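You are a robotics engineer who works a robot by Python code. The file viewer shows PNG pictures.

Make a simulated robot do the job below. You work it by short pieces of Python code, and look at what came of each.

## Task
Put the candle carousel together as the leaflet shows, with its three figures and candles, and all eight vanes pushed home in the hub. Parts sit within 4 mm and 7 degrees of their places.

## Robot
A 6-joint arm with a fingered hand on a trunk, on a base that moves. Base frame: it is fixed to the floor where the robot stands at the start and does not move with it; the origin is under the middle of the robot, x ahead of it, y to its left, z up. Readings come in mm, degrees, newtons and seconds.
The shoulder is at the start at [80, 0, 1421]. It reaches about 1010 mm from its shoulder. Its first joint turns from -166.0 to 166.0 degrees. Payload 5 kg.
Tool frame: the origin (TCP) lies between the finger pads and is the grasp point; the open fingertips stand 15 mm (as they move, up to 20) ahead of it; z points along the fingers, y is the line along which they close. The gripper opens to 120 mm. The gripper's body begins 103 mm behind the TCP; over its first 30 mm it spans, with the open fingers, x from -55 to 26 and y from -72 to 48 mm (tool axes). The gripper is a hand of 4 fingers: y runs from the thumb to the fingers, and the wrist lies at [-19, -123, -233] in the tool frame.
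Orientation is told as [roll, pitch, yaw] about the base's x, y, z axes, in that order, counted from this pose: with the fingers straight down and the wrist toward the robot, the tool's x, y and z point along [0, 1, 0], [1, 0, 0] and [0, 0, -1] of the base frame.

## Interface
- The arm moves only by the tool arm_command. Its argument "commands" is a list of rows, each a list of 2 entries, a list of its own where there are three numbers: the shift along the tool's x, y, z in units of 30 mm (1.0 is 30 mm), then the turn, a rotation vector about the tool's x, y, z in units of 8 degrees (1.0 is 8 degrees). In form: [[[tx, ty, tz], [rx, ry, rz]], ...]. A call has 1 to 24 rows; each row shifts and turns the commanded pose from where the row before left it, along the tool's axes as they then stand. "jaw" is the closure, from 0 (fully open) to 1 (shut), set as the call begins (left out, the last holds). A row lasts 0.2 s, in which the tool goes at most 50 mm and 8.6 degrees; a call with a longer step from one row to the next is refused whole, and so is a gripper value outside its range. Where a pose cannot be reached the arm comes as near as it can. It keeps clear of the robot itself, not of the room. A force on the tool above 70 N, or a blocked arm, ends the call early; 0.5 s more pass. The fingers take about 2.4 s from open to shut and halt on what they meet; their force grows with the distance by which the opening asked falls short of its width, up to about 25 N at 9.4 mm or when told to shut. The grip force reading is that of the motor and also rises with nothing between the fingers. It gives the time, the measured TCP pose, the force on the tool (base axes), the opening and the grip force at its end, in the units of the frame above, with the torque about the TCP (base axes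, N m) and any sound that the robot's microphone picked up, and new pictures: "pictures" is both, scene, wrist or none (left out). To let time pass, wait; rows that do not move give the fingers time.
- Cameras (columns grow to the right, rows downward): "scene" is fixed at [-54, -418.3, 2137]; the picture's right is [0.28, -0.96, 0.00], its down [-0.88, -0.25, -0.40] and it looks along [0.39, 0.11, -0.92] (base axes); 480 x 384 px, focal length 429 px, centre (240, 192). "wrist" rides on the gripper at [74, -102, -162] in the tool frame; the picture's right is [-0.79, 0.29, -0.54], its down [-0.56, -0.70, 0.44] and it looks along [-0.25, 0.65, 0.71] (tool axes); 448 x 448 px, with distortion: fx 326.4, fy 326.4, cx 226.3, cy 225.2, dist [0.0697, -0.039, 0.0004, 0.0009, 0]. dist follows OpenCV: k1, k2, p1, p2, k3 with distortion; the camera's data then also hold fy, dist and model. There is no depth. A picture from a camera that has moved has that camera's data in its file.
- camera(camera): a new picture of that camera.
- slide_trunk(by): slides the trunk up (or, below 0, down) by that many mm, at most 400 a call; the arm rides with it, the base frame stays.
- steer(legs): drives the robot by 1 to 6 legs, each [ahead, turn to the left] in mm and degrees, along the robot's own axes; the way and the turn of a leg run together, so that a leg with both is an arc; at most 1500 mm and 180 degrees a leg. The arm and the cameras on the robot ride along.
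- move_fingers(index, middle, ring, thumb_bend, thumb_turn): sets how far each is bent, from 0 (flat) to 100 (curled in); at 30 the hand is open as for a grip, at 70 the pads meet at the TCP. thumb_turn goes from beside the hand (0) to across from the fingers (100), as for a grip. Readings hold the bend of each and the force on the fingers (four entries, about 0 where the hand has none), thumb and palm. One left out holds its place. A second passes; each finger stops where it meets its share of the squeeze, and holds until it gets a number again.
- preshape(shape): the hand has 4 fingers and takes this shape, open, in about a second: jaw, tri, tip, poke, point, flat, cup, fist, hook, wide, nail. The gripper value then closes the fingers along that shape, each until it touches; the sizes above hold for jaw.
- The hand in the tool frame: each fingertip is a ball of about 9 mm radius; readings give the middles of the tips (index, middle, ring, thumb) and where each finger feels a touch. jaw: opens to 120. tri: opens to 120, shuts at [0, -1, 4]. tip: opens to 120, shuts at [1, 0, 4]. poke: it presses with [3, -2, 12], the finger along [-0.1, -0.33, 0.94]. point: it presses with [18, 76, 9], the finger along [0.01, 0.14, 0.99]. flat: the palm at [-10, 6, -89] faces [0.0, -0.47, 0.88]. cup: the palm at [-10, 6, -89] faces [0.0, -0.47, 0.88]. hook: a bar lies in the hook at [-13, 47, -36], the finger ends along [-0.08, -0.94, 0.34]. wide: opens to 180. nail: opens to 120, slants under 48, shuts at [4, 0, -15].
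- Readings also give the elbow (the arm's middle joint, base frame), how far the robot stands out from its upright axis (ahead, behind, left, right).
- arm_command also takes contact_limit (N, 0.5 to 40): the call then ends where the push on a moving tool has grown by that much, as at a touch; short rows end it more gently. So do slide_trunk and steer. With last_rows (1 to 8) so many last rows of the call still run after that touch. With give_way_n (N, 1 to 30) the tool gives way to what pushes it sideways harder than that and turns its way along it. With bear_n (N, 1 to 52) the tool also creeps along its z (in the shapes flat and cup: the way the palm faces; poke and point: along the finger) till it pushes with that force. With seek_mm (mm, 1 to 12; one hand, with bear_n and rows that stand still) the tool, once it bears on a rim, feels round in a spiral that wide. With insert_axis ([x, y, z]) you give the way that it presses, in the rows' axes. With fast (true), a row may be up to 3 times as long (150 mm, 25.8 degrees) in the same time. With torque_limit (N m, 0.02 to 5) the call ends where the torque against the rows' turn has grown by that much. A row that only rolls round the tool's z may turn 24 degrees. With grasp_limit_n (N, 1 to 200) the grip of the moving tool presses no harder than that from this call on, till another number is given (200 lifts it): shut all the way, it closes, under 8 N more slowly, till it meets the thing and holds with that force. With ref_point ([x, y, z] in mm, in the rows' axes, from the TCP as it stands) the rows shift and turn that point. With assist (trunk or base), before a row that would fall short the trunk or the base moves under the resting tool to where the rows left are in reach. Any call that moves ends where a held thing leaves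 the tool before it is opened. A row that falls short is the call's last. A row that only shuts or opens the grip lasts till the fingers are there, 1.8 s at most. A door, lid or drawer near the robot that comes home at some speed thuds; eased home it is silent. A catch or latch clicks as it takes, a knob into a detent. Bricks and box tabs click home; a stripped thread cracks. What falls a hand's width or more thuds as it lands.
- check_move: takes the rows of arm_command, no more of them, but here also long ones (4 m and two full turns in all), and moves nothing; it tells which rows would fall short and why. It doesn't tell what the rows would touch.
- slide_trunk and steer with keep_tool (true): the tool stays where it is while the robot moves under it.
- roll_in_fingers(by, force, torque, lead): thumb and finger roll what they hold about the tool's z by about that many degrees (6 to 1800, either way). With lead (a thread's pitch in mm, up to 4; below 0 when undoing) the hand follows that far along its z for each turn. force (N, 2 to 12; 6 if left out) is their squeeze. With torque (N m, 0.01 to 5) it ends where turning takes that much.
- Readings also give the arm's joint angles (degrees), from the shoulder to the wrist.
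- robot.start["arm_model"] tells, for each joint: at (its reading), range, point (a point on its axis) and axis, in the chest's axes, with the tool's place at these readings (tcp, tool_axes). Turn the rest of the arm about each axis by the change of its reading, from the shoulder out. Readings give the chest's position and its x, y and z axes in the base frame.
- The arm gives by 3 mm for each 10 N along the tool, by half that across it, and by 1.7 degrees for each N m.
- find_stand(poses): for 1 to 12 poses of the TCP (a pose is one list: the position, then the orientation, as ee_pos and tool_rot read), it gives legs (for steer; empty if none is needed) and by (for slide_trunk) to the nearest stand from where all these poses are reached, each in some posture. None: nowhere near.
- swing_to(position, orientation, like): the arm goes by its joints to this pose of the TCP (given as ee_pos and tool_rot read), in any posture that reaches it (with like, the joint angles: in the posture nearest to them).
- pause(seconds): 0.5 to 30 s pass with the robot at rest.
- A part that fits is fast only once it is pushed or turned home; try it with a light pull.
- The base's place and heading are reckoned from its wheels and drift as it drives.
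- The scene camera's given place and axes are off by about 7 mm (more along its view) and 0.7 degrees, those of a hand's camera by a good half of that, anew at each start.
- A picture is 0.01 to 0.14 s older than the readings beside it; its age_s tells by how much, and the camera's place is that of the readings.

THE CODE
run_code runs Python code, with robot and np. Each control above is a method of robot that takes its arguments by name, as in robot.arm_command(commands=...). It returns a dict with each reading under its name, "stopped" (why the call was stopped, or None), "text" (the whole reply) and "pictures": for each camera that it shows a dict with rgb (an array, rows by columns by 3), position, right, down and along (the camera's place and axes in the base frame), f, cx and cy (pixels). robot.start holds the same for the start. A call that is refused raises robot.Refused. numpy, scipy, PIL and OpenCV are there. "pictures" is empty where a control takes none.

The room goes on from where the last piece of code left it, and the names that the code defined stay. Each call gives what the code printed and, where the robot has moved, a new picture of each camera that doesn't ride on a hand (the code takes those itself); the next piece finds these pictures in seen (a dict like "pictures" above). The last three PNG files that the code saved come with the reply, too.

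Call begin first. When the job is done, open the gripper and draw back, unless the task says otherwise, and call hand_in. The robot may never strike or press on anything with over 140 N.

Request:
begin()

```text
The code runs in /workdir/runs/start0.
clock: 0.0
ee_pos: [695.3, 167.0, 1043.7]
tool_rot: [0.0, 0.0, 0.0]
force: [-0.2, 0.5, 0.1]
moment: [0.05, -0.04, -0.01]
gripper_width: 119.8
finger_force: 0.1
shape: jaw
bend: [30.0, 30.0, 30.0, 30.0, 97.0]
finger forces: [0.0, 0.0, 0.0, 0.0, 0.1, 0.0]
fingertips: [[7.7, 68.8, 3.4], [-12.9, 68.8, 5.1], [-36.1, 69.2, 0.0], [0.7, -68.3, 1.7]]
joint angles: [-16.7, 29.1, 0.0, 101.9, -10.0, -95.1, 12.6]
elbow: [302.2, 68.8, 1085.5]
trunk travel left (down, up): [-700.0, 140.0]
robot x, y, heading: [-3.3, -2.2, -0.3]
stands out: [787.0, 296.0, 338.0, 338.0]
chest position: [0.1, 1.2, 1420.2]
chest axes: [[1.0, 0.0, -0.0001], [0.0, 1.0, 0.0], [0.0001, 0.0, 1.0]]
at 0 s; pictures: scene
```

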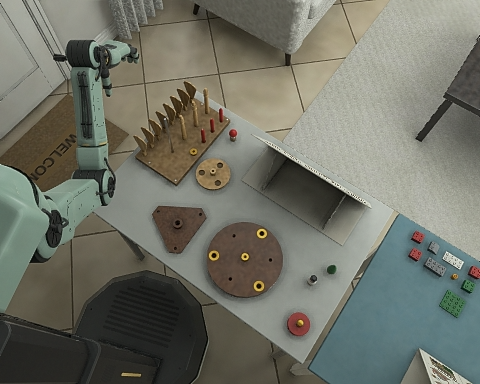

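```python
import time
from PIL import Image
print({k:v for k,v in robot.start.items() if k not in('pictures','text')})
print(robot.start['pictures'].keys())
r=robot.camera(camera='wrist')
print(r['text'])
p=r['pictures']['wrist']
print({k:v for k,v in p.items() if k!='rgb'})
Image.fromarray(p['rgb']).resize((896,896),Image.LANCZOS).save('w.png')
r=robot.camera(camera='scene')
p=r['pictures']['scene']
print({k:v for k,v in p.items() if k!='rgb'})
Image.fromarray(p['rgb']).crop((80,60,400,380)).resize((1280,1280),Image.LANCZOS).save('s.png')
```

```text
{'stopped': None, 'clock': 0.0, 'ee_pos': [695.3, 167.0, 1043.7], 'tool_rot': [0.0, 0.0, 0.0], 'force': [-0.2, 0.5, 0.1], 'moment': [0.05, -0.04, -0.01], 'gripper_width': 119.8, 'finger_force': 0.1, 'shape': 'jaw', 'bend': [30.0, 30.0, 30.0, 30.0, 97.0], 'finger forces': [0.0, 0.0, 0.0, 0.0, 0.1, 0.0], 'fingertips': [[7.7, 68.8, 3.4], [-12.9, 68.8, 5.1], [-36.1, 69.2, 0.0], [0.7, -68.3, 1.7]], 'joint angles': [-16.7, 29.1, 0.0, 101.9, -10.0, -95.1, 12.6], 'elbow': [302.2, 68.8, 1085.5], 'trunk travel left (down, up)': [-700.0, 140.0], 'robot x, y, heading': [-3.3, -2.2, -0.3], 'stands out': [787.0, 296.0, 338.0, 338.0], 'chest position': [0.1, 1.2, 1420.2], 'chest axes': [[1.0, 0.0, -0.0001], [0.0, 1.0, 0.0], [0.0001, 0.0, 1.0]], 'arm_model': {'at': [-16.7, 29.07, 0.0, 101.94, -9.98, -95.1, 12.57], 'range': [[-164.0, 164.0], [-66.0, 124.0], [0.0, 0.0], [2.0, 147.0], [-164.0, 164.0], [-115.0, 115.0], [-172.0, 172.0]], 'point': [[79.9, -0.1, 105.1], [79.9, -0.1, 0.1], [136.7, 17.0, -106.7], [301.8, 66.5, -336.9], [404.7, 97.4, -294.8], [571.7, 147.5, -143.1], [613.9, 147.5, -199.0]], 'axis': [[0.0001, 0.0, -1.0], [0.2874, -0.9578, 0.0], [0.0, 0.0, 0.0], [0.2874, -0.9578, 0.0], [0.7227, 0.2168, 0.6563], [0.1741, -0.976, 0.1308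], [0.6019, 0.0004, -0.7985]], 'slides': [False, False, False, False, False, False, False], 'tcp': [694.7, 167.0, -376.1], 'tool_axes': [[-0.0002, 1.0, 0.0003], [1.0, 0.0002, 0.0002], [0.0002, 0.0003, -1.0]]}}
dict_keys(['scene', 'wrist'])
taken
{'position': array([ 591.5,  241.3, 1206.1]), 'right': array([ 0.2896, -0.789 ,  0.542 ]), 'down': array([-0.6999, -0.5607, -0.4424]), 'along': array([ 0.6529, -0.2512, -0.7145]), 'f': 326.4, 'cx': 226.3, 'cy': 225.2, 'fy': 326.4, 'dist': array([ 0.0697, -0.039 ,  0.0004,  0.0009,  0.    ]), 'model': 'radial', 'age_s': 0.039}
{'position': array([ -54. , -418.3, 2137. ]), 'right': array([ 0.2768, -0.9609,  0.    ]), 'down': array([-0.8804, -0.2536, -0.4008]), 'along': array([ 0.3851,  0.1109, -0.9162]), 'f': 429.3, 'cx': 240.0, 'cy': 192.0, 'age_s': 0.041}
at 0 s; pictures: w.png, s.png
```

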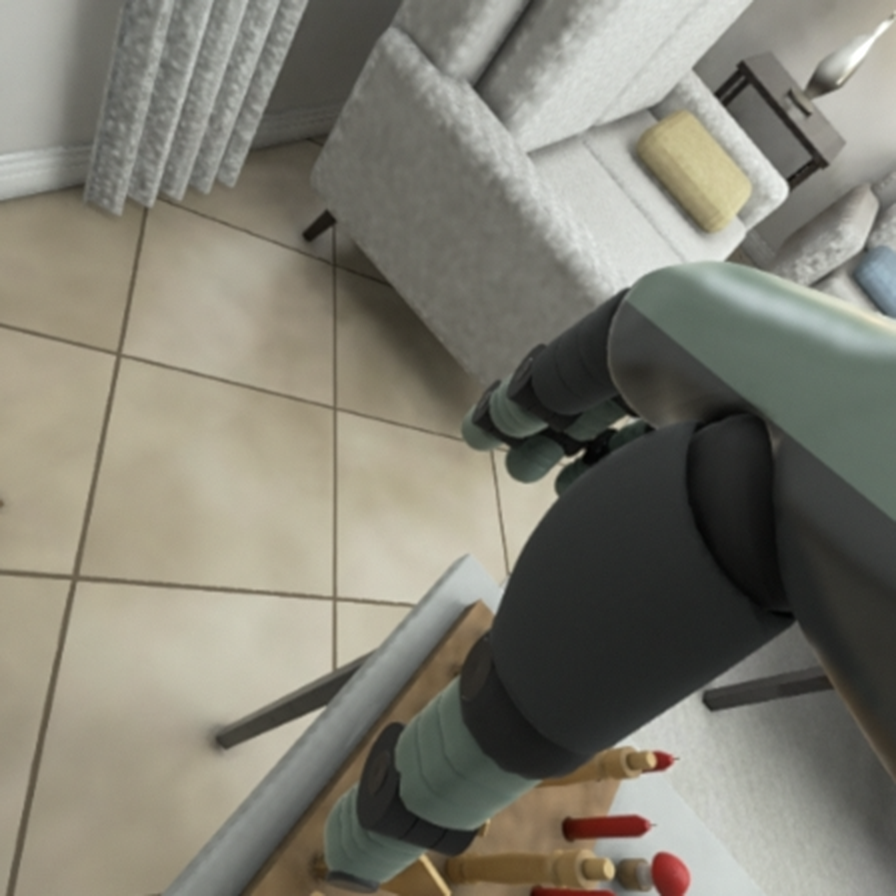

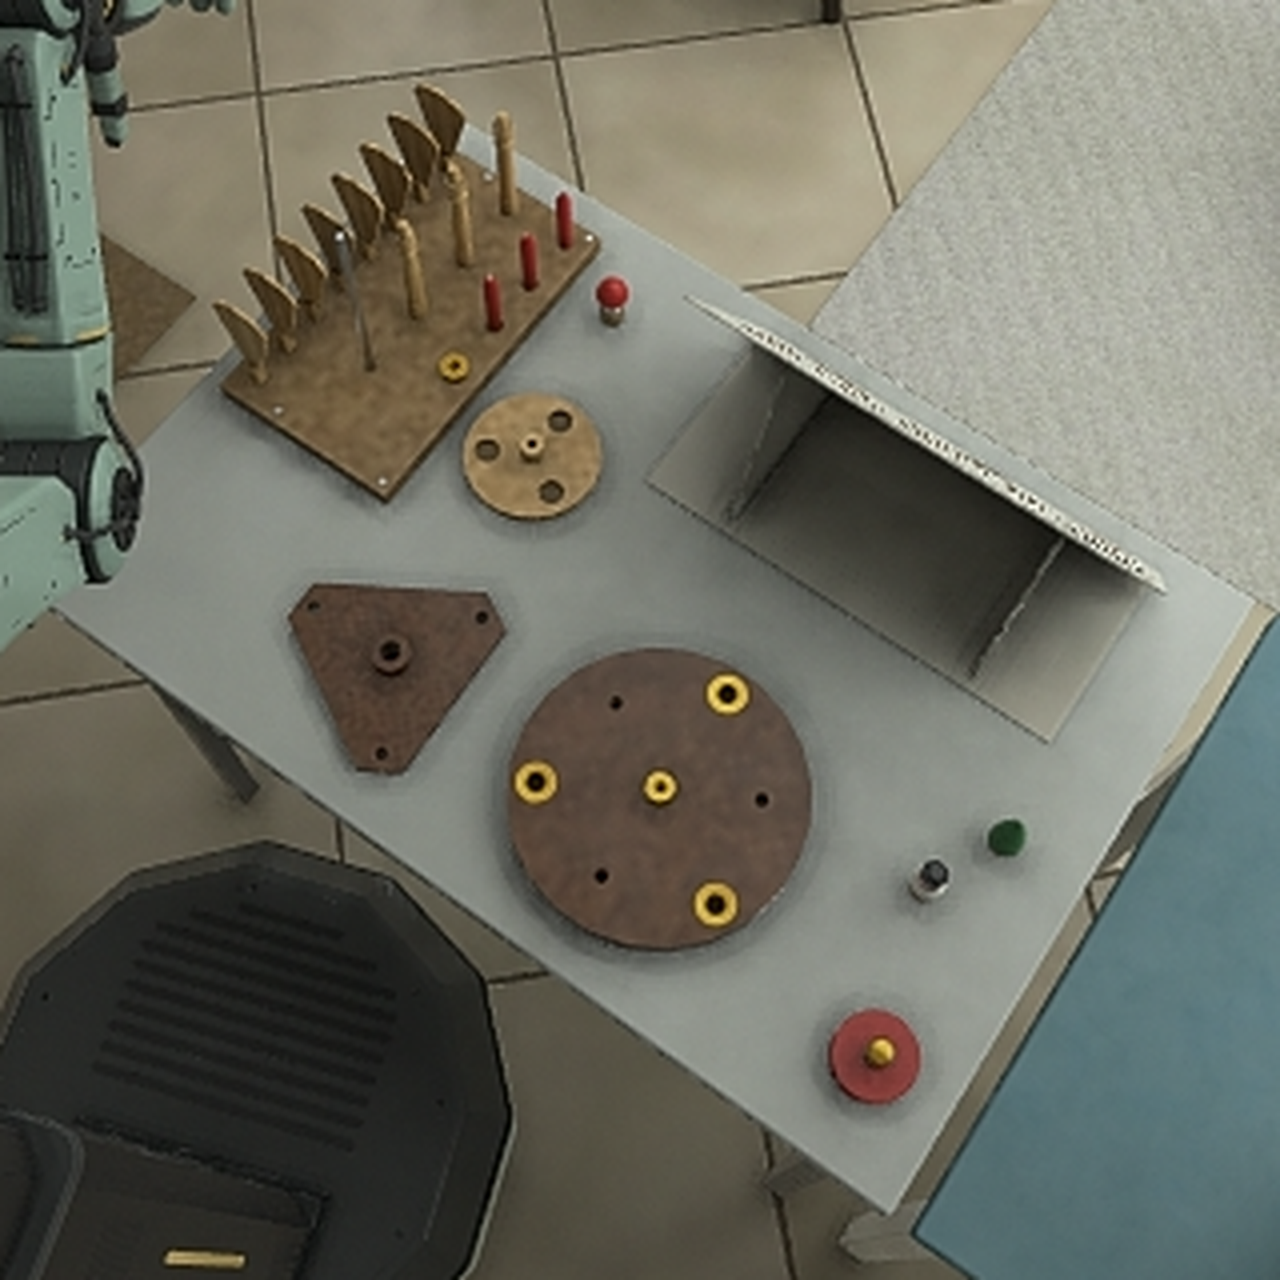

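```python
lib = r'''
import numpy as np, cv2, time, pickle
from PIL import Image, ImageDraw
from scipy.spatial.transform import Rotation as Rot
np.set_printoptions(precision=2,suppress=True,linewidth=160)
R0=np.array([[0,1,0],[1,0,0],[0,0,-1.]]).T
def rpy2R(rpy): return Rot.from_euler('xyz',rpy,degrees=True).as_matrix()@R0
def R2rpy(R): return Rot.from_matrix(R@R0.T).as_euler('xyz',degrees=True)
def Rz(a): return Rot.from_euler('z',a,degrees=True).as_matrix()
def Rax(ax,a):
    ax=np.array(ax,float); return Rot.from_rotvec(ax/np.linalg.norm(ax)*np.radians(a)).as_matrix()
def unit(v):
    v=np.array(v,float); return v/np.linalg.norm(v)
def A(*a): return np.array(a,float)
def ray(c,uv):
    u,v=uv
    if 'dist' in c:
        K=np.array([[c['f'],0,c['cx']],[0,c['fy'],c['cy']],[0,0,1]])
        x,y=cv2.undistortPoints(np.array([[[u,v]]],float),K,np.array(c['dist']))[0,0]
    else: x,y=(u-c['cx'])/c['f'],(v-c['cy'])/c['f']
    return unit(c['along']+x*c['right']+y*c['down'])
def onz(c,uv,z):
    d=ray(c,uv); return c['position']+d*(z-c['position'][2])/d[2]
def proj(c,P):
    P=np.atleast_2d(np.array(P,float))-c['position']
    z=P@c['along']; x=P@c['right']/z; y=P@c['down']/z
    if 'dist' in c:
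        k1,k2,p1,p2,k3=c['dist']; r2=x*x+y*y; f=1+k1*r2+k2*r2*r2
        x,y=x*f+2*p1*x*y+p2*(r2+2*x*x), y*f+p1*(r2+2*y*y)+2*p2*x*y
    return np.squeeze(np.stack([c['cx']+c['f']*x,c['cy']+c['f']*y],-1))
def tri(obs):
    M=np.zeros((3,3)); b=np.zeros(3)
    for c,uv in obs:
        d=ray(c,uv); Q=np.eye(3)-np.outer(d,d); M+=Q; b+=Q@c['position']
    P=np.linalg.solve(M,b)
    return P,[np.round(proj(c,P)-np.array(uv),1) for c,uv in obs]
'''
open('lib.py','w').write(lib); exec(lib)
sc=robot.start['pictures']['scene']
def s4(x,y): return (80+x/4-0.5,60+y/4-0.5)
for z in (700,750,800):
  print(z)
  for n,uv in dict(c1=(50,607),c2=(890,1212),c3=(1258,603),c4=(468,118),base=(660,787),hub=(875,1057),tri=(392,660),disc=(532,455),lfL=(648,483),lfR=(1048,742),ltL=(685,297),ltR=(1167,592),rack1=(222,385),rack2=(387,495),rack3=(600,243)).items():
    print(n,onz(sc,s4(*uv),z))
```

```text
700
c1 [330.87 244.38 700.  ]
c2 [  46.78 -590.14  700.  ]
c3 [ 634.24 -794.9   700.  ]
c4 [941.84  53.28 700.  ]
base [ 323.2  -325.75  700.  ]
hub [ 156.83 -552.86  700.  ]
tri [368.28 -66.7  700.  ]
disc [ 594.9  -124.84  700.  ]
lfL [ 597.11 -236.56  700.  ]
lfR [ 454.7  -637.93  700.  ]
ltL [ 798.86 -216.13  700.  ]
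ltR [ 622.2  -714.81  700.  ]
rack1 [583.98 179.94 700.  ]
rack2 [518.79  -8.8  700.  ]
rack3 [ 835.18 -119.15  700.  ]
750
c1 [317.48 221.32 750.  ]
c2 [  43.27 -584.16  750.  ]
c3 [ 610.29 -781.8   750.  ]
c4 [907.19  36.87 750.  ]
base [ 310.07 -328.97  750.  ]
hub [ 149.49 -548.18  750.  ]
tri [353.58 -78.94 750.  ]
disc [ 572.32 -135.05  750.  ]
lfL [ 574.46 -242.89  750.  ]
lfR [ 437.   -630.29  750.  ]
ltL [ 769.19 -223.16  750.  ]
ltR [ 598.67 -704.49  750.  ]
rack1 [561.79 159.12 750.  ]
rack2 [498.86 -23.05 750.  ]
rack3 [ 804.24 -129.56  750.  ]
800
c1 [304.08 198.26 800.  ]
c2 [  39.77 -578.18  800.  ]
c3 [ 586.35 -768.69  800.  ]
c4 [872.54  20.46 800.  ]
base [ 296.95 -332.19  800.  ]
hub [ 142.16 -543.49  800.  ]
tri [338.89 -91.17 800.  ]
disc [ 549.75 -145.26  800.  ]
lfL [ 551.8  -249.21  800.  ]
lfR [ 419.3  -622.65  800.  ]
ltL [ 739.51 -230.2   800.  ]
ltR [ 575.14 -694.17  800.  ]
rack1 [539.59 138.31 800.  ]
rack2 [478.93 -37.3  800.  ]
rack3 [ 773.3  -139.97  800.  ]
at 0 s; pictures: none, as the robot has not moved
```

```python
lib2 = r'''
from scipy.optimize import least_squares
AM=robot.start['arm_model']
JI=[0,1,3,4,5,6]
def fk(q,chest=None,pts=False):
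    Rr=np.eye(3); t=np.zeros(3); out=[]
    for i in JI:
        p=np.array(AM['point'][i]); out.append(Rr@p+t)
        Ri=Rax(AM['axis'][i],q[i]-AM['at'][i])
        t=Rr@(p-Ri@p)+t; Rr=Rr@Ri
    P=Rr@np.array(AM['tcp'])+t; R=Rr@np.array(AM['tool_axes']).T
    cp,cR=chest if chest is not None else chest_now()
    P=cR@P+cp; R=cR@R
    if pts: return P,R,[cR@o+cp for o in out]
    return P,R
def chest_now(): return np.array(S['last']['chest position']),np.array(S['last']['chest axes']).T
def ik(P,R,q0=None,chest=None):
    q0=np.array(S['last']['joint angles'] if q0 is None else q0,float)
    lo=np.array([AM['range'][i][0] for i in JI]); hi=np.array([AM['range'][i][1] for i in JI])
    def f(x):
        q=np.zeros(7); q[JI]=x; p,r=fk(q,chest)
        return np.r_[p-P,Rot.from_matrix(r@R.T).as_rotvec()*300]
    s=least_squares(f,np.clip(q0[JI],lo+.1,hi-.1),bounds=(lo,hi),max_nfev=60)
    q=np.zeros(7); q[JI]=s.x
    return q,np.linalg.norm(s.fun)
def upd(r):
    if 'ee_pos' in r: S['last']=r
    return r
def pose(): return np.array(S['last']['ee_pos'],float),rpy2R(S['last']['tool_rot'])
def st(r=None,extra=False):
    r=r or S['last']
    print('t',r['clock'],'pos',r['ee_pos'],'rot',r['tool_rot'],'F',r['force'],'M',r['moment'],'w',r['gripper_width'],'ff',r['finger_force'],'stop:',r['stopped'])
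    if extra: print('   q',r['joint angles'],'elbow',r['elbow'],'tips',r['fingertips'],'fF',r['finger forces'],'bend',r['bend'])
    for k in r:
        if k not in KNOWN: print('   ',k,':',r[k])
KNOWN={'stopped','clock','ee_pos','tool_rot','force','moment','gripper_width','finger_force','shape','bend','finger forces','fingertips','joint angles','elbow','trunk travel left (down, up)','robot x, y, heading','stands out','chest position','chest axes','text','pictures','arm_model'}
def rows_between(P0,Ra,P1,Rb,step=40,astep=7,n=None):
    rv=Rot.from_matrix(Ra.T@Rb).as_rotvec(); 
    if n is None: n=int(max(1,np.ceil(np.linalg.norm(P1-P0)/step),np.ceil(np.degrees(np.linalg.norm(rv))/astep)))
    rows=[]; Rc=Ra; d=(P1-P0)/n; dR=Rot.from_rotvec(rv/n).as_matrix()
    for i in range(n):
        rows.append([list(map(float,Rc.T@d/30)),list(map(float,np.degrees(rv/n)/8))]); Rc=Rc@dR
    return rows
ZR=[[0,0,0],[0,0,0]]
def cmd(rows,**kw):
    return upd(robot.arm_command(commands=rows,**kw))
def move(P=None,R=None,step=40,astep=7,quiet=False,**kw):
    P0,Ra=pose()
    P=P0 if P is None else np.array(P,float); R=Ra if R is None else R
    rows=rows_between(P0,Ra,P,R,step,astep)
    while rows:
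        r=cmd(rows[:24],**kw); rows=rows[24:]
        if r['stopped']: break
    p,rr=pose(); e=np.linalg.norm(p-P); ea=np.degrees(Rot.from_matrix(rr.T@R).magnitude())
    if not quiet or r['stopped'] or e>3: st(r); print('    err',np.round(p-P,1),round(ea,2))
    return r
def check(P,R):
    P0,Ra=pose()
    r=robot.check_move(commands=rows_between(P0,Ra,np.array(P,float),R,n=12)); print(r['text']); return r
def snap(cam='wrist',name=None):
    p=robot.camera(camera=cam)['pictures'][cam]; p['tcp']=pose(); p['rd']={k:v for k,v in S['last'].items() if k not in('pictures','text')}
    if name: PIC[name]=p
    return p
def show(p,fn,box=None,sc=2,marks=None,grid=0,gam=1.0):
    a=p['rgb'] if isinstance(p,dict) else p
    if gam!=1: a=(255*(a/255.)**gam).astype(np.uint8)
    im=Image.fromarray(a)
    if box is None: box=(0,0,im.width,im.height)
    box=tuple(int(round(b)) for b in box)
    im=im.crop(box); im=im.resize((int(im.width*sc),int(im.height*sc)),Image.BICUBIC); d=ImageDraw.Draw(im)
    T=lambda u,v:((u-box[0]+.5)*sc,(v-box[1]+.5)*sc)
    if grid:
        for u in range(-(-box[0]//grid)*grid,box[2],grid):
            x,_=T(u,0); d.line([(x,0),(x,8)],fill=(255,255,0)); d.text((x+2,8),str(u),fill=(255,255,0))
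            for v in range(-(-box[1]//grid)*grid,box[3],grid):
                x,y=T(u,v); d.ellipse([x-1,y-1,x+1,y+1],fill=(0,255,255))
        for v in range(-(-box[1]//grid)*grid,box[3],grid):
            _,y=T(0,v); d.line([(0,y),(8,y)],fill=(255,255,0)); d.text((10,y-5),str(v),fill=(255,255,0))
    for m in (marks or []):
        m=np.array(m,float)
        if m.ndim==1:
            x,y=T(*m[:2]); d.line([(x-5,y),(x+5,y)],fill=(255,0,255)); d.line([(x,y-5),(x,y+5)],fill=(255,0,255))
        else: d.line([T(*q) for q in m],fill=(0,255,0))
    if fn: im.save(fn)
    return im
'''
open('lib2.py','w').write(lib2); S={'last':robot.start}; PIC={}; exec(lib2)
w=robot.start['pictures']['wrist']; P,R=pose()
CAMP=R.T@(w['position']-P); CAMR=R.T@np.array([w['right'],w['down'],w['along']]).T
print(CAMP,CAMR)
print(fk(robot.start['joint angles'],pts=True))
r=upd(robot.slide_trunk(by=100)); st(r,True); print(r['text'])
R=rpy2R([0,25,-20]); 
for P in ([330,-200,1130],[400,-250,1130]):
    q,e=ik(A(*P),R); print(q,e,fk(q,pts=True)[2]); print(P+R@CAMP,R@CAMR[:,2])
check([400,-250,1130],R)
```

```text
[  74.3 -103.8 -162.4] [[-0.79 -0.56 -0.25]
 [ 0.29 -0.7   0.65]
 [-0.54  0.44  0.71]]
(array([ 694.96,  168.18, 1044.09]), array([[ 0.,  1.,  0.],
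       [ 1., -0.,  0.],
       [ 0.,  0., -1.]]), [array([  80.01,    1.1 , 1525.29]), array([  80.  ,    1.1 , 1420.29]), array([ 302.04,   67.75, 1083.39]), array([ 404.95,   98.65, 1125.46]), array([ 571.99,  148.76, 1277.11]), array([ 614.18,  148.73, 1221.21])])
t 1.8 pos [695.1, 166.2, 1144.5] rot [0.0, 0.0, 0.0] F [0.4, 0.7, 0.9] M [-0.02, -0.01, 0.02] w 119.9 ff 0.1 stop: None
   q [-16.7, 29.0, 0.0, 101.9, -10.0, -95.0, 12.6] elbow [302.2, 66.7, 1185.1] tips [[7.7, 68.8, 3.4], [-12.9, 68.8, 5.1], [-36.1, 69.2, 0.0], [0.7, -68.3, 1.7]] fF [0.0, 0.0, 0.1, 0.1, 0.0, 0.1] bend [30.0, 30.0, 30.0, 30.0, 97.0]
clock: 1.8
ee_pos: [695.1, 166.2, 1144.5]
tool_rot: [0.0, 0.0, 0.0]
force: [0.4, 0.7, 0.9]
moment: [-0.02, -0.01, 0.02]
gripper_width: 119.9
finger_force: 0.1
shape: jaw
bend: [30.0, 30.0, 30.0, 30.0, 97.0]
finger forces: [0.0, 0.0, 0.1, 0.1, 0.0, 0.1]
fingertips: [[7.7, 68.8, 3.4], [-12.9, 68.8, 5.1], [-36.1, 69.2, 0.0], [0.7, -68.3, 1.7]]
joint angles: [-16.7, 29.0, 0.0, 101.9, -10.0, -95.0, 12.6]
elbow: [302.2, 66.7, 1185.1]
trunk travel left (down, up): [-800.0, 40.0]
robot x, y, heading: [-3.3, -2.2, -0.3]
stands out: [787.0, 296.0, 338.0, 338.0]
chest position: [-0.0, -0.4, 1521.8]
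chest axes: [[1.0, 0.0, -0.0001], [0.0, 1.0, -0.0001], [0.0001, 0.0001, 1.0]]
[  42.75   -4.54    0.    141.39    5.89 -115.    -18.82] 76.95706087314827 [array([  79.91,   -0.49, 1626.89]), array([  79.91,   -0.49, 1521.89]), array([  84.62,   -4.85, 1112.99]), array([ 159.98,  -74.47, 1165.79]), array([ 276.01, -181.74, 1334.44]), array([ 299.4 , -194.54, 1269.67])]
[ 331.5  -121.48 1321.05] [ 0.19 -0.34 -0.92]
[  41.38    9.45    0.    125.95    5.73 -115.    -17.71] 68.30721337968797 [array([  79.91,   -0.49, 1626.89]), array([  79.9 ,   -0.49, 1521.89]), array([ 158.76,  -69.96, 1126.67]), array([ 236.74, -138.61, 1176.88]), array([ 358.46, -245.85, 1341.49]), array([ 380.82, -257.14, 1276.08])]
[ 401.5  -171.48 1321.05] [ 0.19 -0.34 -0.92]
would fall short: row 6, 7, 8, 9, 10, 11, 12 (row 6: joint 5 at its end (1 is at the shoulder); short by 31.0 mm and 2.0 degrees; no clear posture reaches the last pose from here; it does with the base -300.0 mm ahead and 0.0 to the left; it does with the tool turned by [11.0, -27.0, -9.0] degrees about the base axes; with assist the robot looks for a place from which the rows are in reach)
fingertips at the last pose, as now bent (base frame): [[459.0, -262.0, 1098.0], [452.0, -283.0, 1096.0], [446.0, -304.0, 1101.0], [340.0, -228.0, 1157.0]]
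at 2 s; pictures: scene
```

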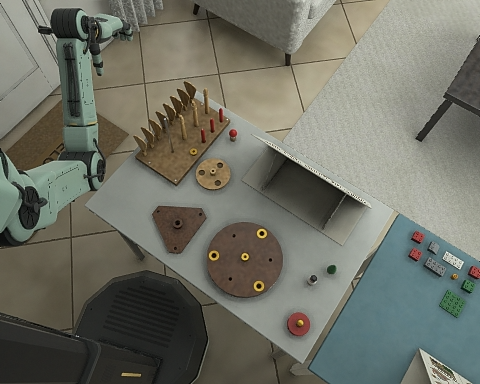

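```python
R=rpy2R([0,0,-40]); P=A(520,-60,1130)
q,e=ik(P,R); print(q,e,fk(q,pts=True)[2])
check(P,R)
move(P,R); st(None,True)
ims=[]
for sh in ['fist','tip','nail','flat']:
    r=upd(robot.preshape(shape=sh)); print(sh,r['fingertips'],r['bend'],r['ee_pos'])
    p=snap(name='a_'+sh); ims.append(p['rgb'])
    P,R=pose(); print(R.T@(p['position']-P))
show(np.vstack([np.hstack(ims[:2]),np.hstack(ims[2:])]),'w.png',sc=1.4)
```

```text
[  -0.79    7.27    0.    133.82  -24.66 -109.59   25.82] 2.4896532318518283e-13 [array([  79.91,   -0.49, 1626.89]), array([  79.9 ,   -0.5 , 1521.89]), array([ 169.79,    0.74, 1122.94]), array([ 268.2 ,    2.13, 1183.18]), array([ 413.32,    4.16, 1363.03]), array([ 445.64,  -22.97, 1307.12])]
every row is in reach
fingertips at the last pose, as now bent (base frame): [[577.0, -97.0, 1126.0], [564.0, -114.0, 1125.0], [550.0, -131.0, 1130.0], [467.0, -15.0, 1128.0]]
t 3.9 pos [519.8, -59.4, 1131.1] rot [0.5, 0.1, -39.7] F [-0.7, 0.7, 0.0] M [0.03, 0.0, -0.01] w 119.9 ff 0.1 stop: None
    joints allow a turn about the tool's z of : [10.0, -80.0]
    err [-0.2  0.6  1.1] 0.59
t 3.9 pos [519.8, -59.4, 1131.1] rot [0.5, 0.1, -39.7] F [-0.7, 0.7, 0.0] M [0.03, 0.0, -0.01] w 119.9 ff 0.1 stop: None
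   q [-0.6, 7.2, 0.0, 134.1, -24.2, -109.7, 25.8] elbow [172.1, 1.7, 1121.6] tips [[7.7, 68.8, 3.4], [-12.9, 68.8, 5.1], [-36.1, 69.2, 0.0], [0.7, -68.3, 1.7]] fF [0.0, 0.0, 0.1, 0.0, 0.0, 0.1] bend [30.0, 30.0, 30.0, 30.0, 97.0]
    joints allow a turn about the tool's z of : [10.0, -80.0]
fist [[8.6, -5.2, -60.0], [-12.3, -8.7, -66.7], [-32.4, -12.6, -70.0], [39.7, 34.8, -22.7]] [95.0, 99.0, 98.0, 0.0, 37.0] [520.3, -59.0, 1131.3]
[  73.89 -102.22 -160.89]
tip [[0.9, 62.9, 5.1], [-11.3, -4.8, -56.5], [-33.7, -8.2, -65.4], [1.2, -67.3, 3.3]] [32.0, 93.0, 95.0, 34.0, 97.0] [520.3, -59.0, 1130.9]
[  73.94 -102.   -160.99]
nail [[0.9, 62.9, 5.1], [-11.6, -3.3, -55.5], [-33.7, -8.2, -65.4], [-0.2, -69.0, 1.6]] [32.0, 93.0, 95.0, 34.0, 97.0] [519.4, -59.7, 1129.2]
[  75.05 -101.76 -162.69]
flat [[13.9, 112.3, -26.0], [-13.6, 120.4, -16.0], [-42.0, 111.5, -23.8], [55.4, 63.0, -52.9]] [1.0, 4.0, 4.0, 33.0, 17.0] [519.6, -59.8, 1129.3]
[  74.91 -101.77 -162.69]
at 11 s; pictures: scene, w.png
```

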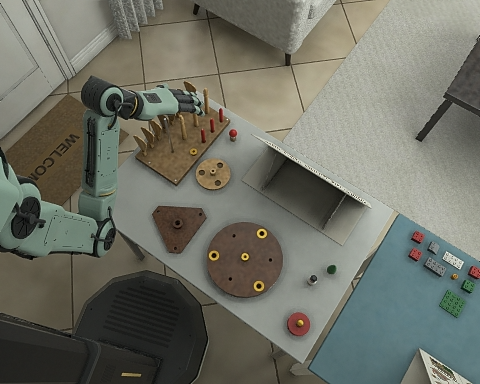

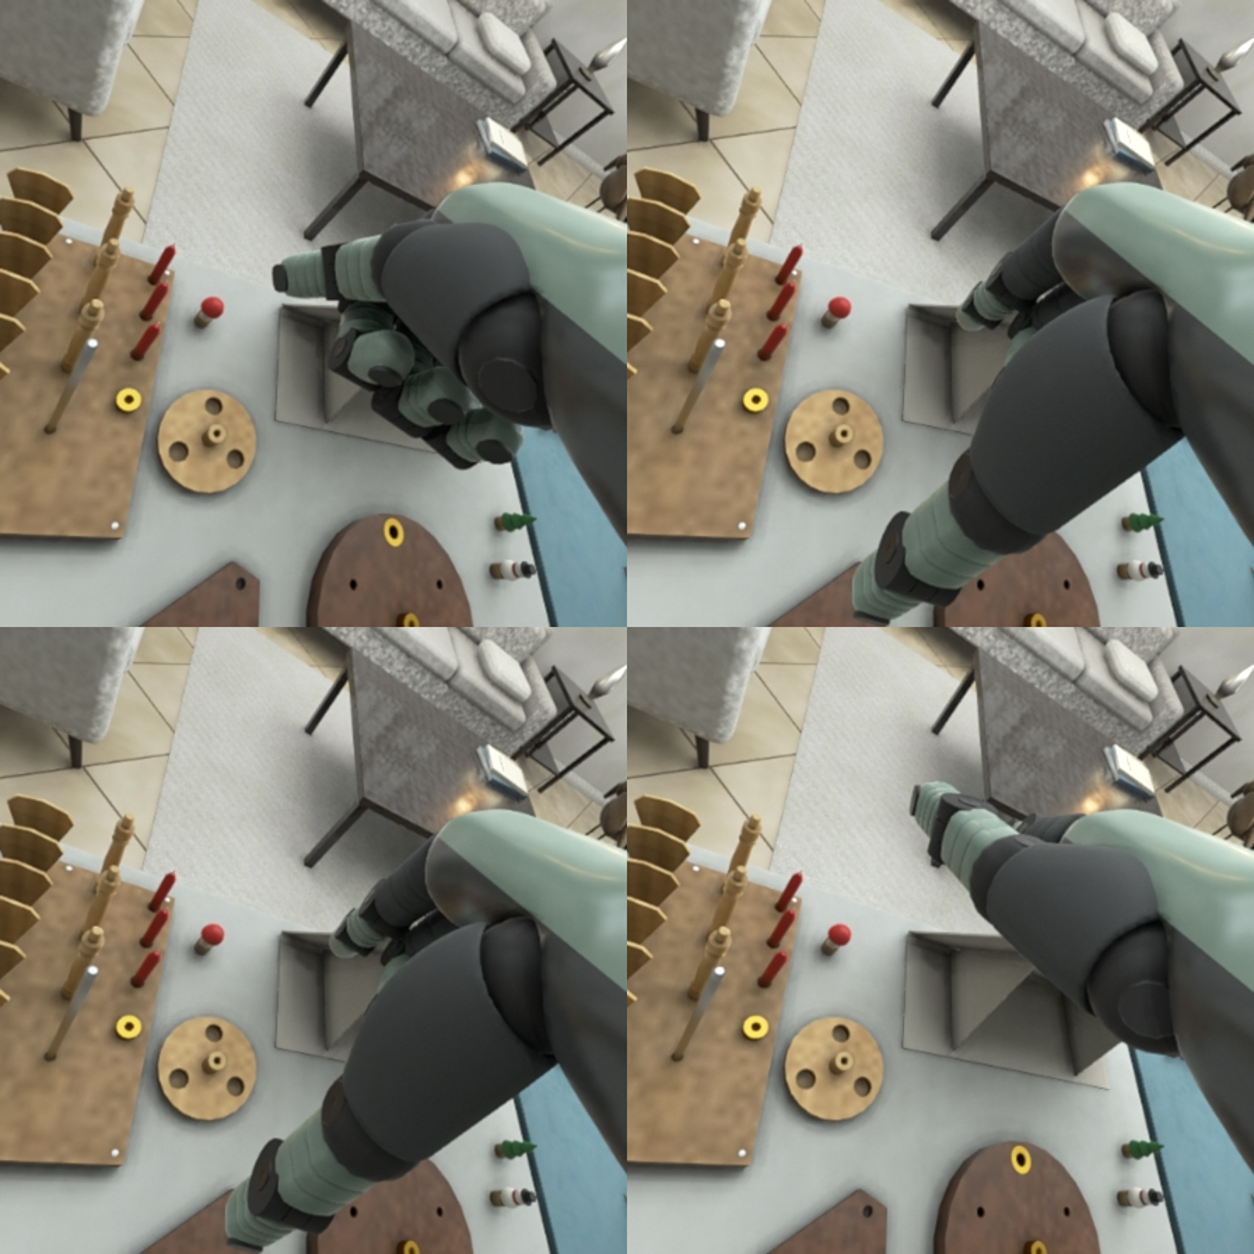

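```python
for k in ['a_fist','a_tip','a_nail','a_flat']: print(PIC[k]['position'],PIC[k]['along']*100,PIC[k]['right']*100,PIC[k]['rd']['ee_pos'],PIC[k]['rd']['tool_rot'],PIC[k]['rd']['joint angles'],PIC[k]['rd']['chest position'])
show(PIC['a_flat'],'w.png',box=(0,110,448,448),sc=3,grid=20)
PIC['s0']=snap('scene')
show(robot.start['pictures']['scene'],'s.png',box=(110,70,390,350),sc=4.5,grid=20)
```

```text
[ 489.1   62.8 1292.5] [ 34.06 -60.99 -71.56] [-28.27 -79.23  54.07] [520.3, -59.0, 1131.3] [0.1, 0.1, -39.8] [-0.7, 7.4, 0.0, 133.9, -24.4, -109.8, 25.6] [-0.3, -0.5, 1521.8]
[ 489.3   62.7 1292.2] [ 34.06 -60.96 -71.58] [-28.23 -79.25  54.07] [520.3, -59.0, 1130.9] [0.1, 0.1, -39.8] [-0.7, 7.4, 0.0, 133.9, -24.4, -109.8, 25.6] [-0.0, -0.5, 1521.8]
[ 489.3   62.7 1292.2] [ 34.07 -60.96 -71.58] [-28.23 -79.25  54.06] [519.4, -59.7, 1129.2] [0.1, 0.1, -39.8] [-0.7, 7.4, 0.0, 133.9, -24.4, -109.8, 25.6] [-0.0, -0.5, 1521.8]
[ 489.4   62.5 1292.3] [ 34.08 -60.96 -71.58] [-28.28 -79.26  54.03] [519.6, -59.8, 1129.3] [0.1, 0.1, -39.8] [-0.7, 7.4, 0.0, 133.9, -24.4, -109.8, 25.6] [0.1, -0.6, 1521.8]
at 11 s; pictures: w.png, s.png
```

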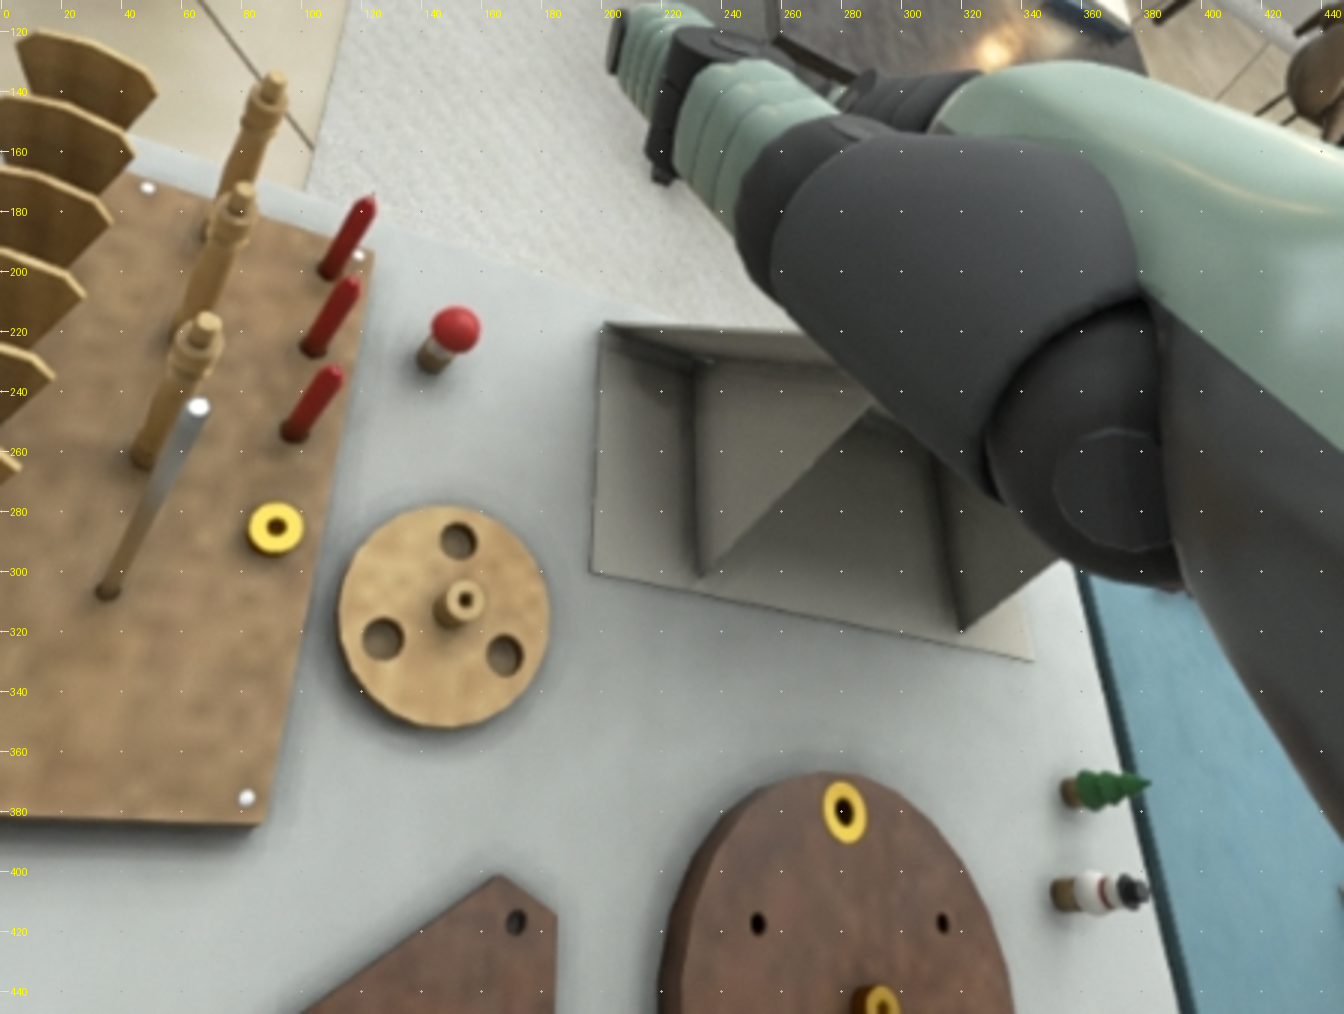

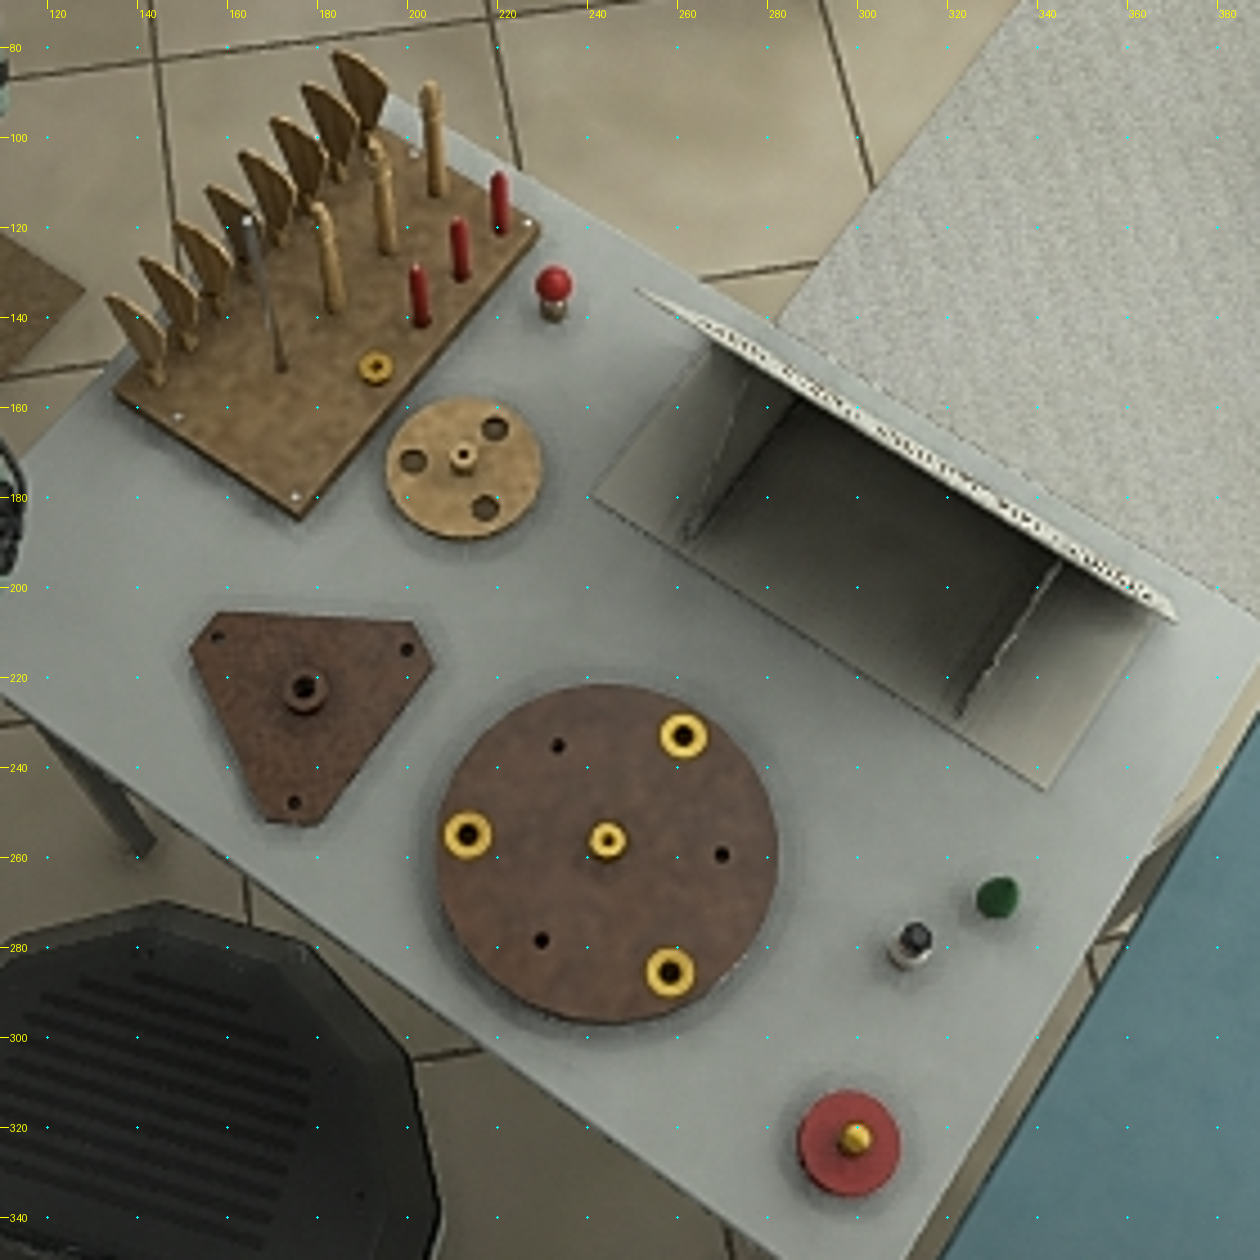

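```python
w=PIC['a_flat']; sc=PIC['s0']
pairs=dict(screwNR=((82,375.5),(175,179.8)),screwFL=((49,172),(201.5,103.8)),screwFR=((119,194.5),(226.8,119)),
 washer=((91.7,285),(193.3,151)),disc=((154.7,309.3),(212.4,170.5)),footL=((196.5,300.5),(241.5,180)),footR=((344,329.5),(342,245)),
 topL=((201,217),(250.5,133.5)),cup=((281,380),(261.3,233)),h1=((252.2,417.3),(233.5,235.2)),h2=((313.7,417),(270,259.5)),trih=((171.5,416.7),(200,213.8)),shaft=((65.7,245),(164.5,118.5)),post1=((68,217),(180.5,115)),cand1=((111.7,231.5),(202,128.5)))
for n,(a,b) in pairs.items(): print(n,*tri([(w,a),(sc,b)]))
```

```text
screwNR [501.91 -37.84 804.13] [array([-6.7, 13.1]), array([ 3.5, -2.8])]
screwFL [793.94 -29.2  837.89] [array([0.2, 2.8]), array([ 0.2, -1.1])]
screwFR [ 770.69 -132.39  818.63] [array([-0.1,  3.3]), array([ 0.4, -1.5])]
washer [613.68 -62.86 825.16] [array([-2.6,  8. ]), array([ 1.8, -2.6])]
disc [ 565.03 -148.67  815.98] [array([-2.3,  8.3]), array([ 2.1, -2.9])]
footL [ 574.65 -248.96  776.65] [array([-1.3,  6.1]), array([ 1.7, -2.6])]
footR [ 445.32 -634.43  762.95] [array([-0.5,  5.3]), array([ 2. , -3.1])]
topL [ 698.61 -240.12  878.05] [array([-0.2,  2.4]), array([ 0.4, -1.1])]
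cup [ 403.14 -369.24  789.99] [array([-1.4,  8.3]), array([ 2.8, -3.1])]
h1 [ 370.63 -284.94  789.83] [array([-2.3, 10.3]), array([ 3.3, -3. ])]
h2 [ 326.3  -420.12  785.64] [array([-1.2,  9.2]), array([ 3.2, -3.2])]
trih [ 415.29 -154.64  779.02] [array([-4.3, 12.1]), array([ 3.6, -2.8])]
shaft [ 594.09    5.46 1024.82] [array([-2.3,  9.8]), array([ 1.2, -2.3])]
post1 [654.24 -15.19 962.29] [array([-0.6,  5.1]), array([ 0.6, -1.5])]
cand1 [665.45 -80.12 895.08] [array([-0.8,  5.4]), array([ 0.8, -1.9])]
at 11 s; pictures: none, as the robot has not moved
```

```python
from scipy.optimize import minimize
CAMP=A(74.3,-102,-162)
w=PIC['a_flat']; CAMR=rpy2R(w['rd']['tool_rot']).T@np.array([w['right'],w['down'],w['along']]).T
def camat(P,R):
    c=dict(f=326.4,fy=326.4,cx=226.3,cy=225.2,dist=A(0.0697,-0.039,0.0004,0.0009,0)); M=R@CAMR
    c.update(position=P+R@CAMP,right=M[:,0],down=M[:,1],along=M[:,2]); return c
# mask of hand in flat
mask=np.ones((448,448),np.uint8); cv2.fillPoly(mask,[np.array([(200,105),(260,110),(350,125),(448,150),(448,400),(390,310),(330,285),(245,205),(200,140)])],0)
nT=A(0.947,-0.322,0); eT=A(-0.322,-0.947,0)
tl=A(698,-240,878); bl=tl+45*nT-A(0,0,108)
G=np.array([tl+eT*a+(bl-tl)*b for a in np.linspace(0,410,9) for b in (0,.5,1)])
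nrm=unit(np.cross(eT,bl-tl)); nrm*=np.sign(nrm[2]); print(nrm)
rng=np.random.default_rng(0); res=[]
cp,cR=chest_now()
for i in range(40000):
    q=np.array([rng.uniform(15,60),rng.uniform(50,100),0,rng.uniform(4,25),rng.uniform(-100,100),rng.uniform(-112,-70),rng.uniform(-170,170)])
    h=rng.uniform(1150,1500)
    P,R,pts=fk(q,(A(0,0,h),cR),True); c=camat(P,R)
    if min(P[2],(P+R@A(0,120,-16))[2],pts[2][2]-100,c['position'][2]-30)<960: continue
    d=c['position']-G; D=np.linalg.norm(d,axis=1)
    if (d@c['along']).max()>-50: continue
    uv=proj(c,G); ok=(uv>5).all(1)&(uv<443).all(1)
    ok[ok]=mask[uv[ok,1].astype(int),uv[ok,0].astype(int)]>0
    res.append(((ok*np.sqrt(np.clip(d@nrm/D,0,1)/D*326)).mean(),ok.mean(),h,q,P,R2rpy(R),c['position'],(d@nrm/D).mean()))
res.sort(key=lambda x:-x[0])
for r in res[:8]: print(r)
```

```text
[ 0.87 -0.3   0.38]
(np.float64(0.6633039529164607), np.float64(1.0), 1415.553783239764, array([ 21.88,  70.77,   0.  ,  14.34, -25.27, -94.71, 149.36]), array([ 723.18, -374.67, 1009.47]), array([  17.13,   14.71, -163.54]), array([ 781.36, -381.77, 1206.27]), np.float64(0.570619982725056))
(np.float64(0.6620522950922978), np.float64(1.0), 1382.7094184020348, array([  16.65,   73.25,    0.  ,   14.5 ,  -34.76, -107.38,  102.22]), array([ 697.19, -305.53, 1020.83]), array([  -8.96,   -1.6 , -126.56]), array([ 839.62, -279.04, 1166.37]), np.float64(0.5754557928112155))
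(np.float64(0.6556371155236351), np.float64(1.0), 1414.8958674041294, array([  28.47,   72.47,    0.  ,   19.78,  -11.09, -100.51,  133.83]), array([ 719.67, -385.84, 1042.06]), array([   1.99,   23.35, -162.54]), array([ 767.41, -442.76, 1233.5 ]), np.float64(0.5828885484645423))
(np.float64(0.6517922751695702), np.float64(0.9259259259259259), 1266.8151119692043, array([  32.03,   81.72,    0.  ,   18.74,   -1.75, -111.6 ,  129.01]), array([ 714.2 , -382.02, 1006.45]), array([  -8.57,   28.33, -166.18]), array([ 755.99, -472.27, 1186.11]), np.float64(0.6000122614636618))
(np.float64(0.6498548656171246), np.float64(0.9629629629629629), 1281.1743089462134, array([  24.49,   82.48,    0.  ,   17.66,  -17.9 , -107.88,  123.79]), array([ 741.82, -364.05, 1030.05]), array([   4.13,   18.35, -150.72]), array([ 810.96, -396.87, 1220.6 ]), np.float64(0.6233408822740103))
(np.float64(0.6380380964384597), np.float64(1.0), 1343.3883636647138, array([  15.21,   78.49,    0.  ,   13.93,  -36.05, -108.91,  113.43]), array([ 727.86, -307.2 , 1047.73]), array([   1.74,   -1.9 , -135.06]), array([ 852.86, -280.44, 1208.44]), np.float64(0.5854470922032458))
(np.float64(0.6286330122625434), np.float64(1.0), 1468.1561089850952, array([  23.33,   76.78,    0.  ,    7.51,  -15.53, -100.2 ,  118.8 ]), array([ 709.26, -319.1 , 1082.28]), array([  -6.34,   15.53, -145.61]), array([ 808.41, -362.4 , 1256.82]), np.float64(0.5811241630605499))
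(np.float64(0.6239984652834585), np.float64(1.0), 1449.8764793352682, array([  30.61,   75.09,    0.  ,   19.16,   -4.3 , -107.25,  100.43]), array([ 702.85, -347.02, 1107.57]), array([ -13.77,   29.58, -139.45]), array([ 789.86, -418.3 , 1279.37]), np.float64(0.5861630980563705))
at 11 s; pictures: none, as the robot has not moved
```

```python
def jmove(q1,n=None,dry=False,**kw):
    q0=np.array(S['last']['joint angles'],float); q1=np.array(q1,float)
    P0,Ra=pose(); Pm,Rm=fk(q0); dP=P0-Pm
    N=200; ps=[fk(q0+(q1-q0)*t) for t in np.linspace(0,1,N+1)]
    rows=[]; Pc,Rc=P0,Ra; zs=[]
    for i in range(1,N+1):
        P,R=ps[i]
        if i==N or np.linalg.norm(P-Pc)>35 or np.degrees(Rot.from_matrix(Rc.T@R).magnitude())>6.3:
            rows+=rows_between(Pc,Rc,P,R,n=1); Pc,Rc=P,R; zs.append(P)
    if dry: print(np.array(zs)); return
    while rows:
        r=cmd(rows[:24],**kw); rows=rows[24:]
        if r['stopped']: break
    st(r,True)
q=[24.5,78,0,16,-18,-108,125]
jmove(q,dry=True)
print(fk(q,pts=True))
```

```text
[[ 552.55  -68.24 1122.44]
 [ 583.49  -78.85 1116.  ]
 [ 612.63  -91.43 1111.46]
 [ 639.7  -105.87 1108.77]
 [ 664.43 -121.99 1107.86]
 [ 684.82 -138.09 1108.53]
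 [ 702.84 -155.29 1110.59]
 [ 718.32 -173.42 1113.98]
 [ 731.1  -192.28 1118.64]
 [ 741.06 -211.66 1124.5 ]
 [ 748.07 -231.35 1131.51]
 [ 752.05 -251.1  1139.59]
 [ 752.91 -270.69 1148.7 ]
 [ 750.62 -289.86 1158.75]
 [ 745.16 -308.38 1169.7 ]
 [ 736.54 -325.98 1181.48]
 [ 724.78 -342.43 1194.03]
 [ 714.31 -353.53 1203.6 ]]
(array([ 714.31, -353.53, 1203.6 ]), array([[ 0.45, -0.86,  0.22],
       [-0.89, -0.44,  0.12],
       [-0.01, -0.25, -0.97]]), [array([  80.01,   -0.71, 1626.89]), array([  80.  ,   -0.69, 1521.89]), array([ 449.71, -169.13, 1475.1 ]), array([ 550.85, -215.19, 1444.03]), array([ 760.63, -310.79, 1460.18]), array([ 736.49, -322.45, 1395.47])])
at 11 s; pictures: none, as the robot has not moved
```

```python
PIC['b0']=snap()
jmove(q)
p=snap(name='l0')
r=upd(robot.slide_trunk(by=-150)); st(r,True)
p=snap(name='l1'); show(p,'w.png',sc=2.5)
```

```text
t 14.7 pos [713.4, -353.2, 1204.0] rot [-0.4, 14.5, -153.2] F [0.5, -0.6, 0.9] M [0.02, 0.01, 0.01] w 0.0 ff 0.0 stop: None
   q [24.5, 77.1, 0.0, 18.3, -18.2, -109.3, 124.7] elbow [450.1, -170.7, 1467.0] tips [[14.7, 112.6, -27.6], [-13.0, 127.4, -23.1], [-41.4, 117.7, -28.3], [49.0, 67.1, -56.0]] fF [0.0, 0.1, 0.1, 0.0, 0.1, 0.0] bend [0.0, 0.0, 0.0, 70.0, 0.0]
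    joints allow a turn about the tool's z of : [0.0, -210.0]
t 17.1 pos [713.1, -352.7, 1055.8] rot [-0.4, 14.5, -153.2] F [-0.4, 0.3, 0.0] M [-0.02, 0.01, 0.02] w 0.0 ff 0.1 stop: None
   q [24.5, 76.9, 0.0, 18.5, -18.2, -109.3, 124.6] elbow [447.5, -168.1, 1317.9] tips [[15.5, 116.5, -31.4], [-13.0, 127.4, -23.1], [-41.4, 117.7, -28.3], [49.0, 67.1, -56.0]] fF [0.0, 0.0, 0.1, 0.0, 0.0, 0.1] bend [0.0, 0.0, 0.0, 70.0, 0.0]
at 17 s; pictures: scene, w.png
```

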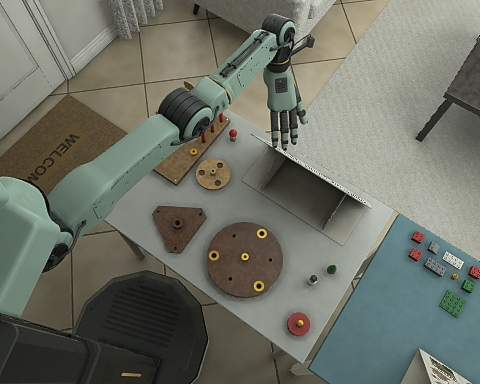

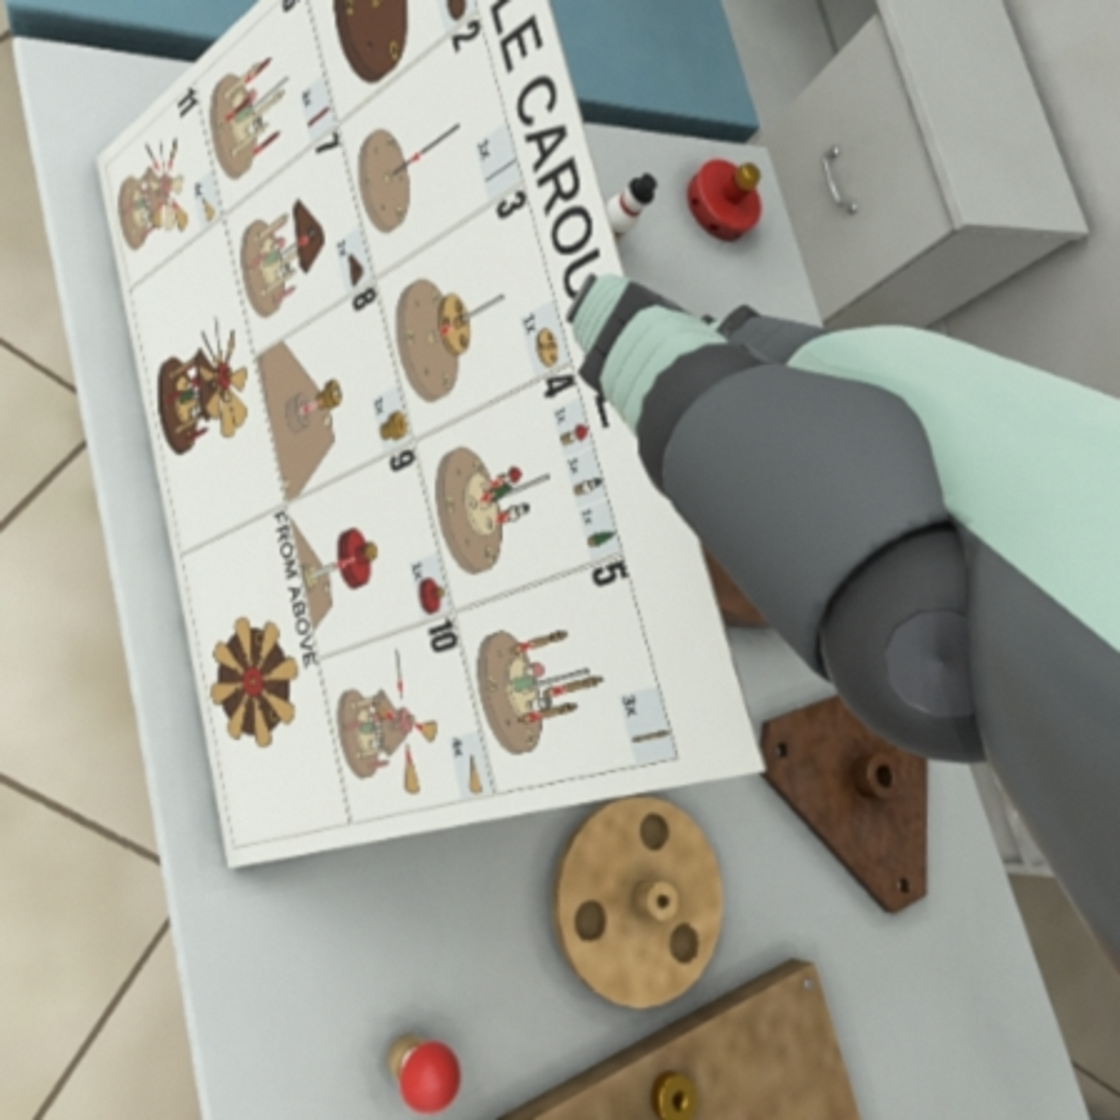

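```python
show(PIC['l0'],'w0.png',sc=2.5,grid=20)
print(PIC['l0']['position'],PIC['l1']['position'])
print(tri([(PIC['l1'],(305.6,307.6)),(PIC['s0'],(250.5,133.5))]))
print(onz(PIC['l1'],(90.7,346.3),770),onz(PIC['l1'],(38.5,63),770))
P,R=pose(); print([P+R@A(*t) for t in S['last']['fingertips']])
```

```text
[ 799.4 -394.5 1387.2] [ 798.4 -395.3 1235.7]
(array([ 621.74, -270.03,  990.45]), [array([ 8.3, 14.5]), array([3.9, 2.5])])
[ 773.85 -343.76  770.  ] [ 642.12 -716.47  770.  ]
[array([ 612.52, -421.12, 1056.93]), array([ 592.04, -399.47, 1046.35]), array([ 586.42, -370.53, 1054.01]), array([ 664.95, -432.36, 1092.88])]
at 17 s; pictures: w0.png
```

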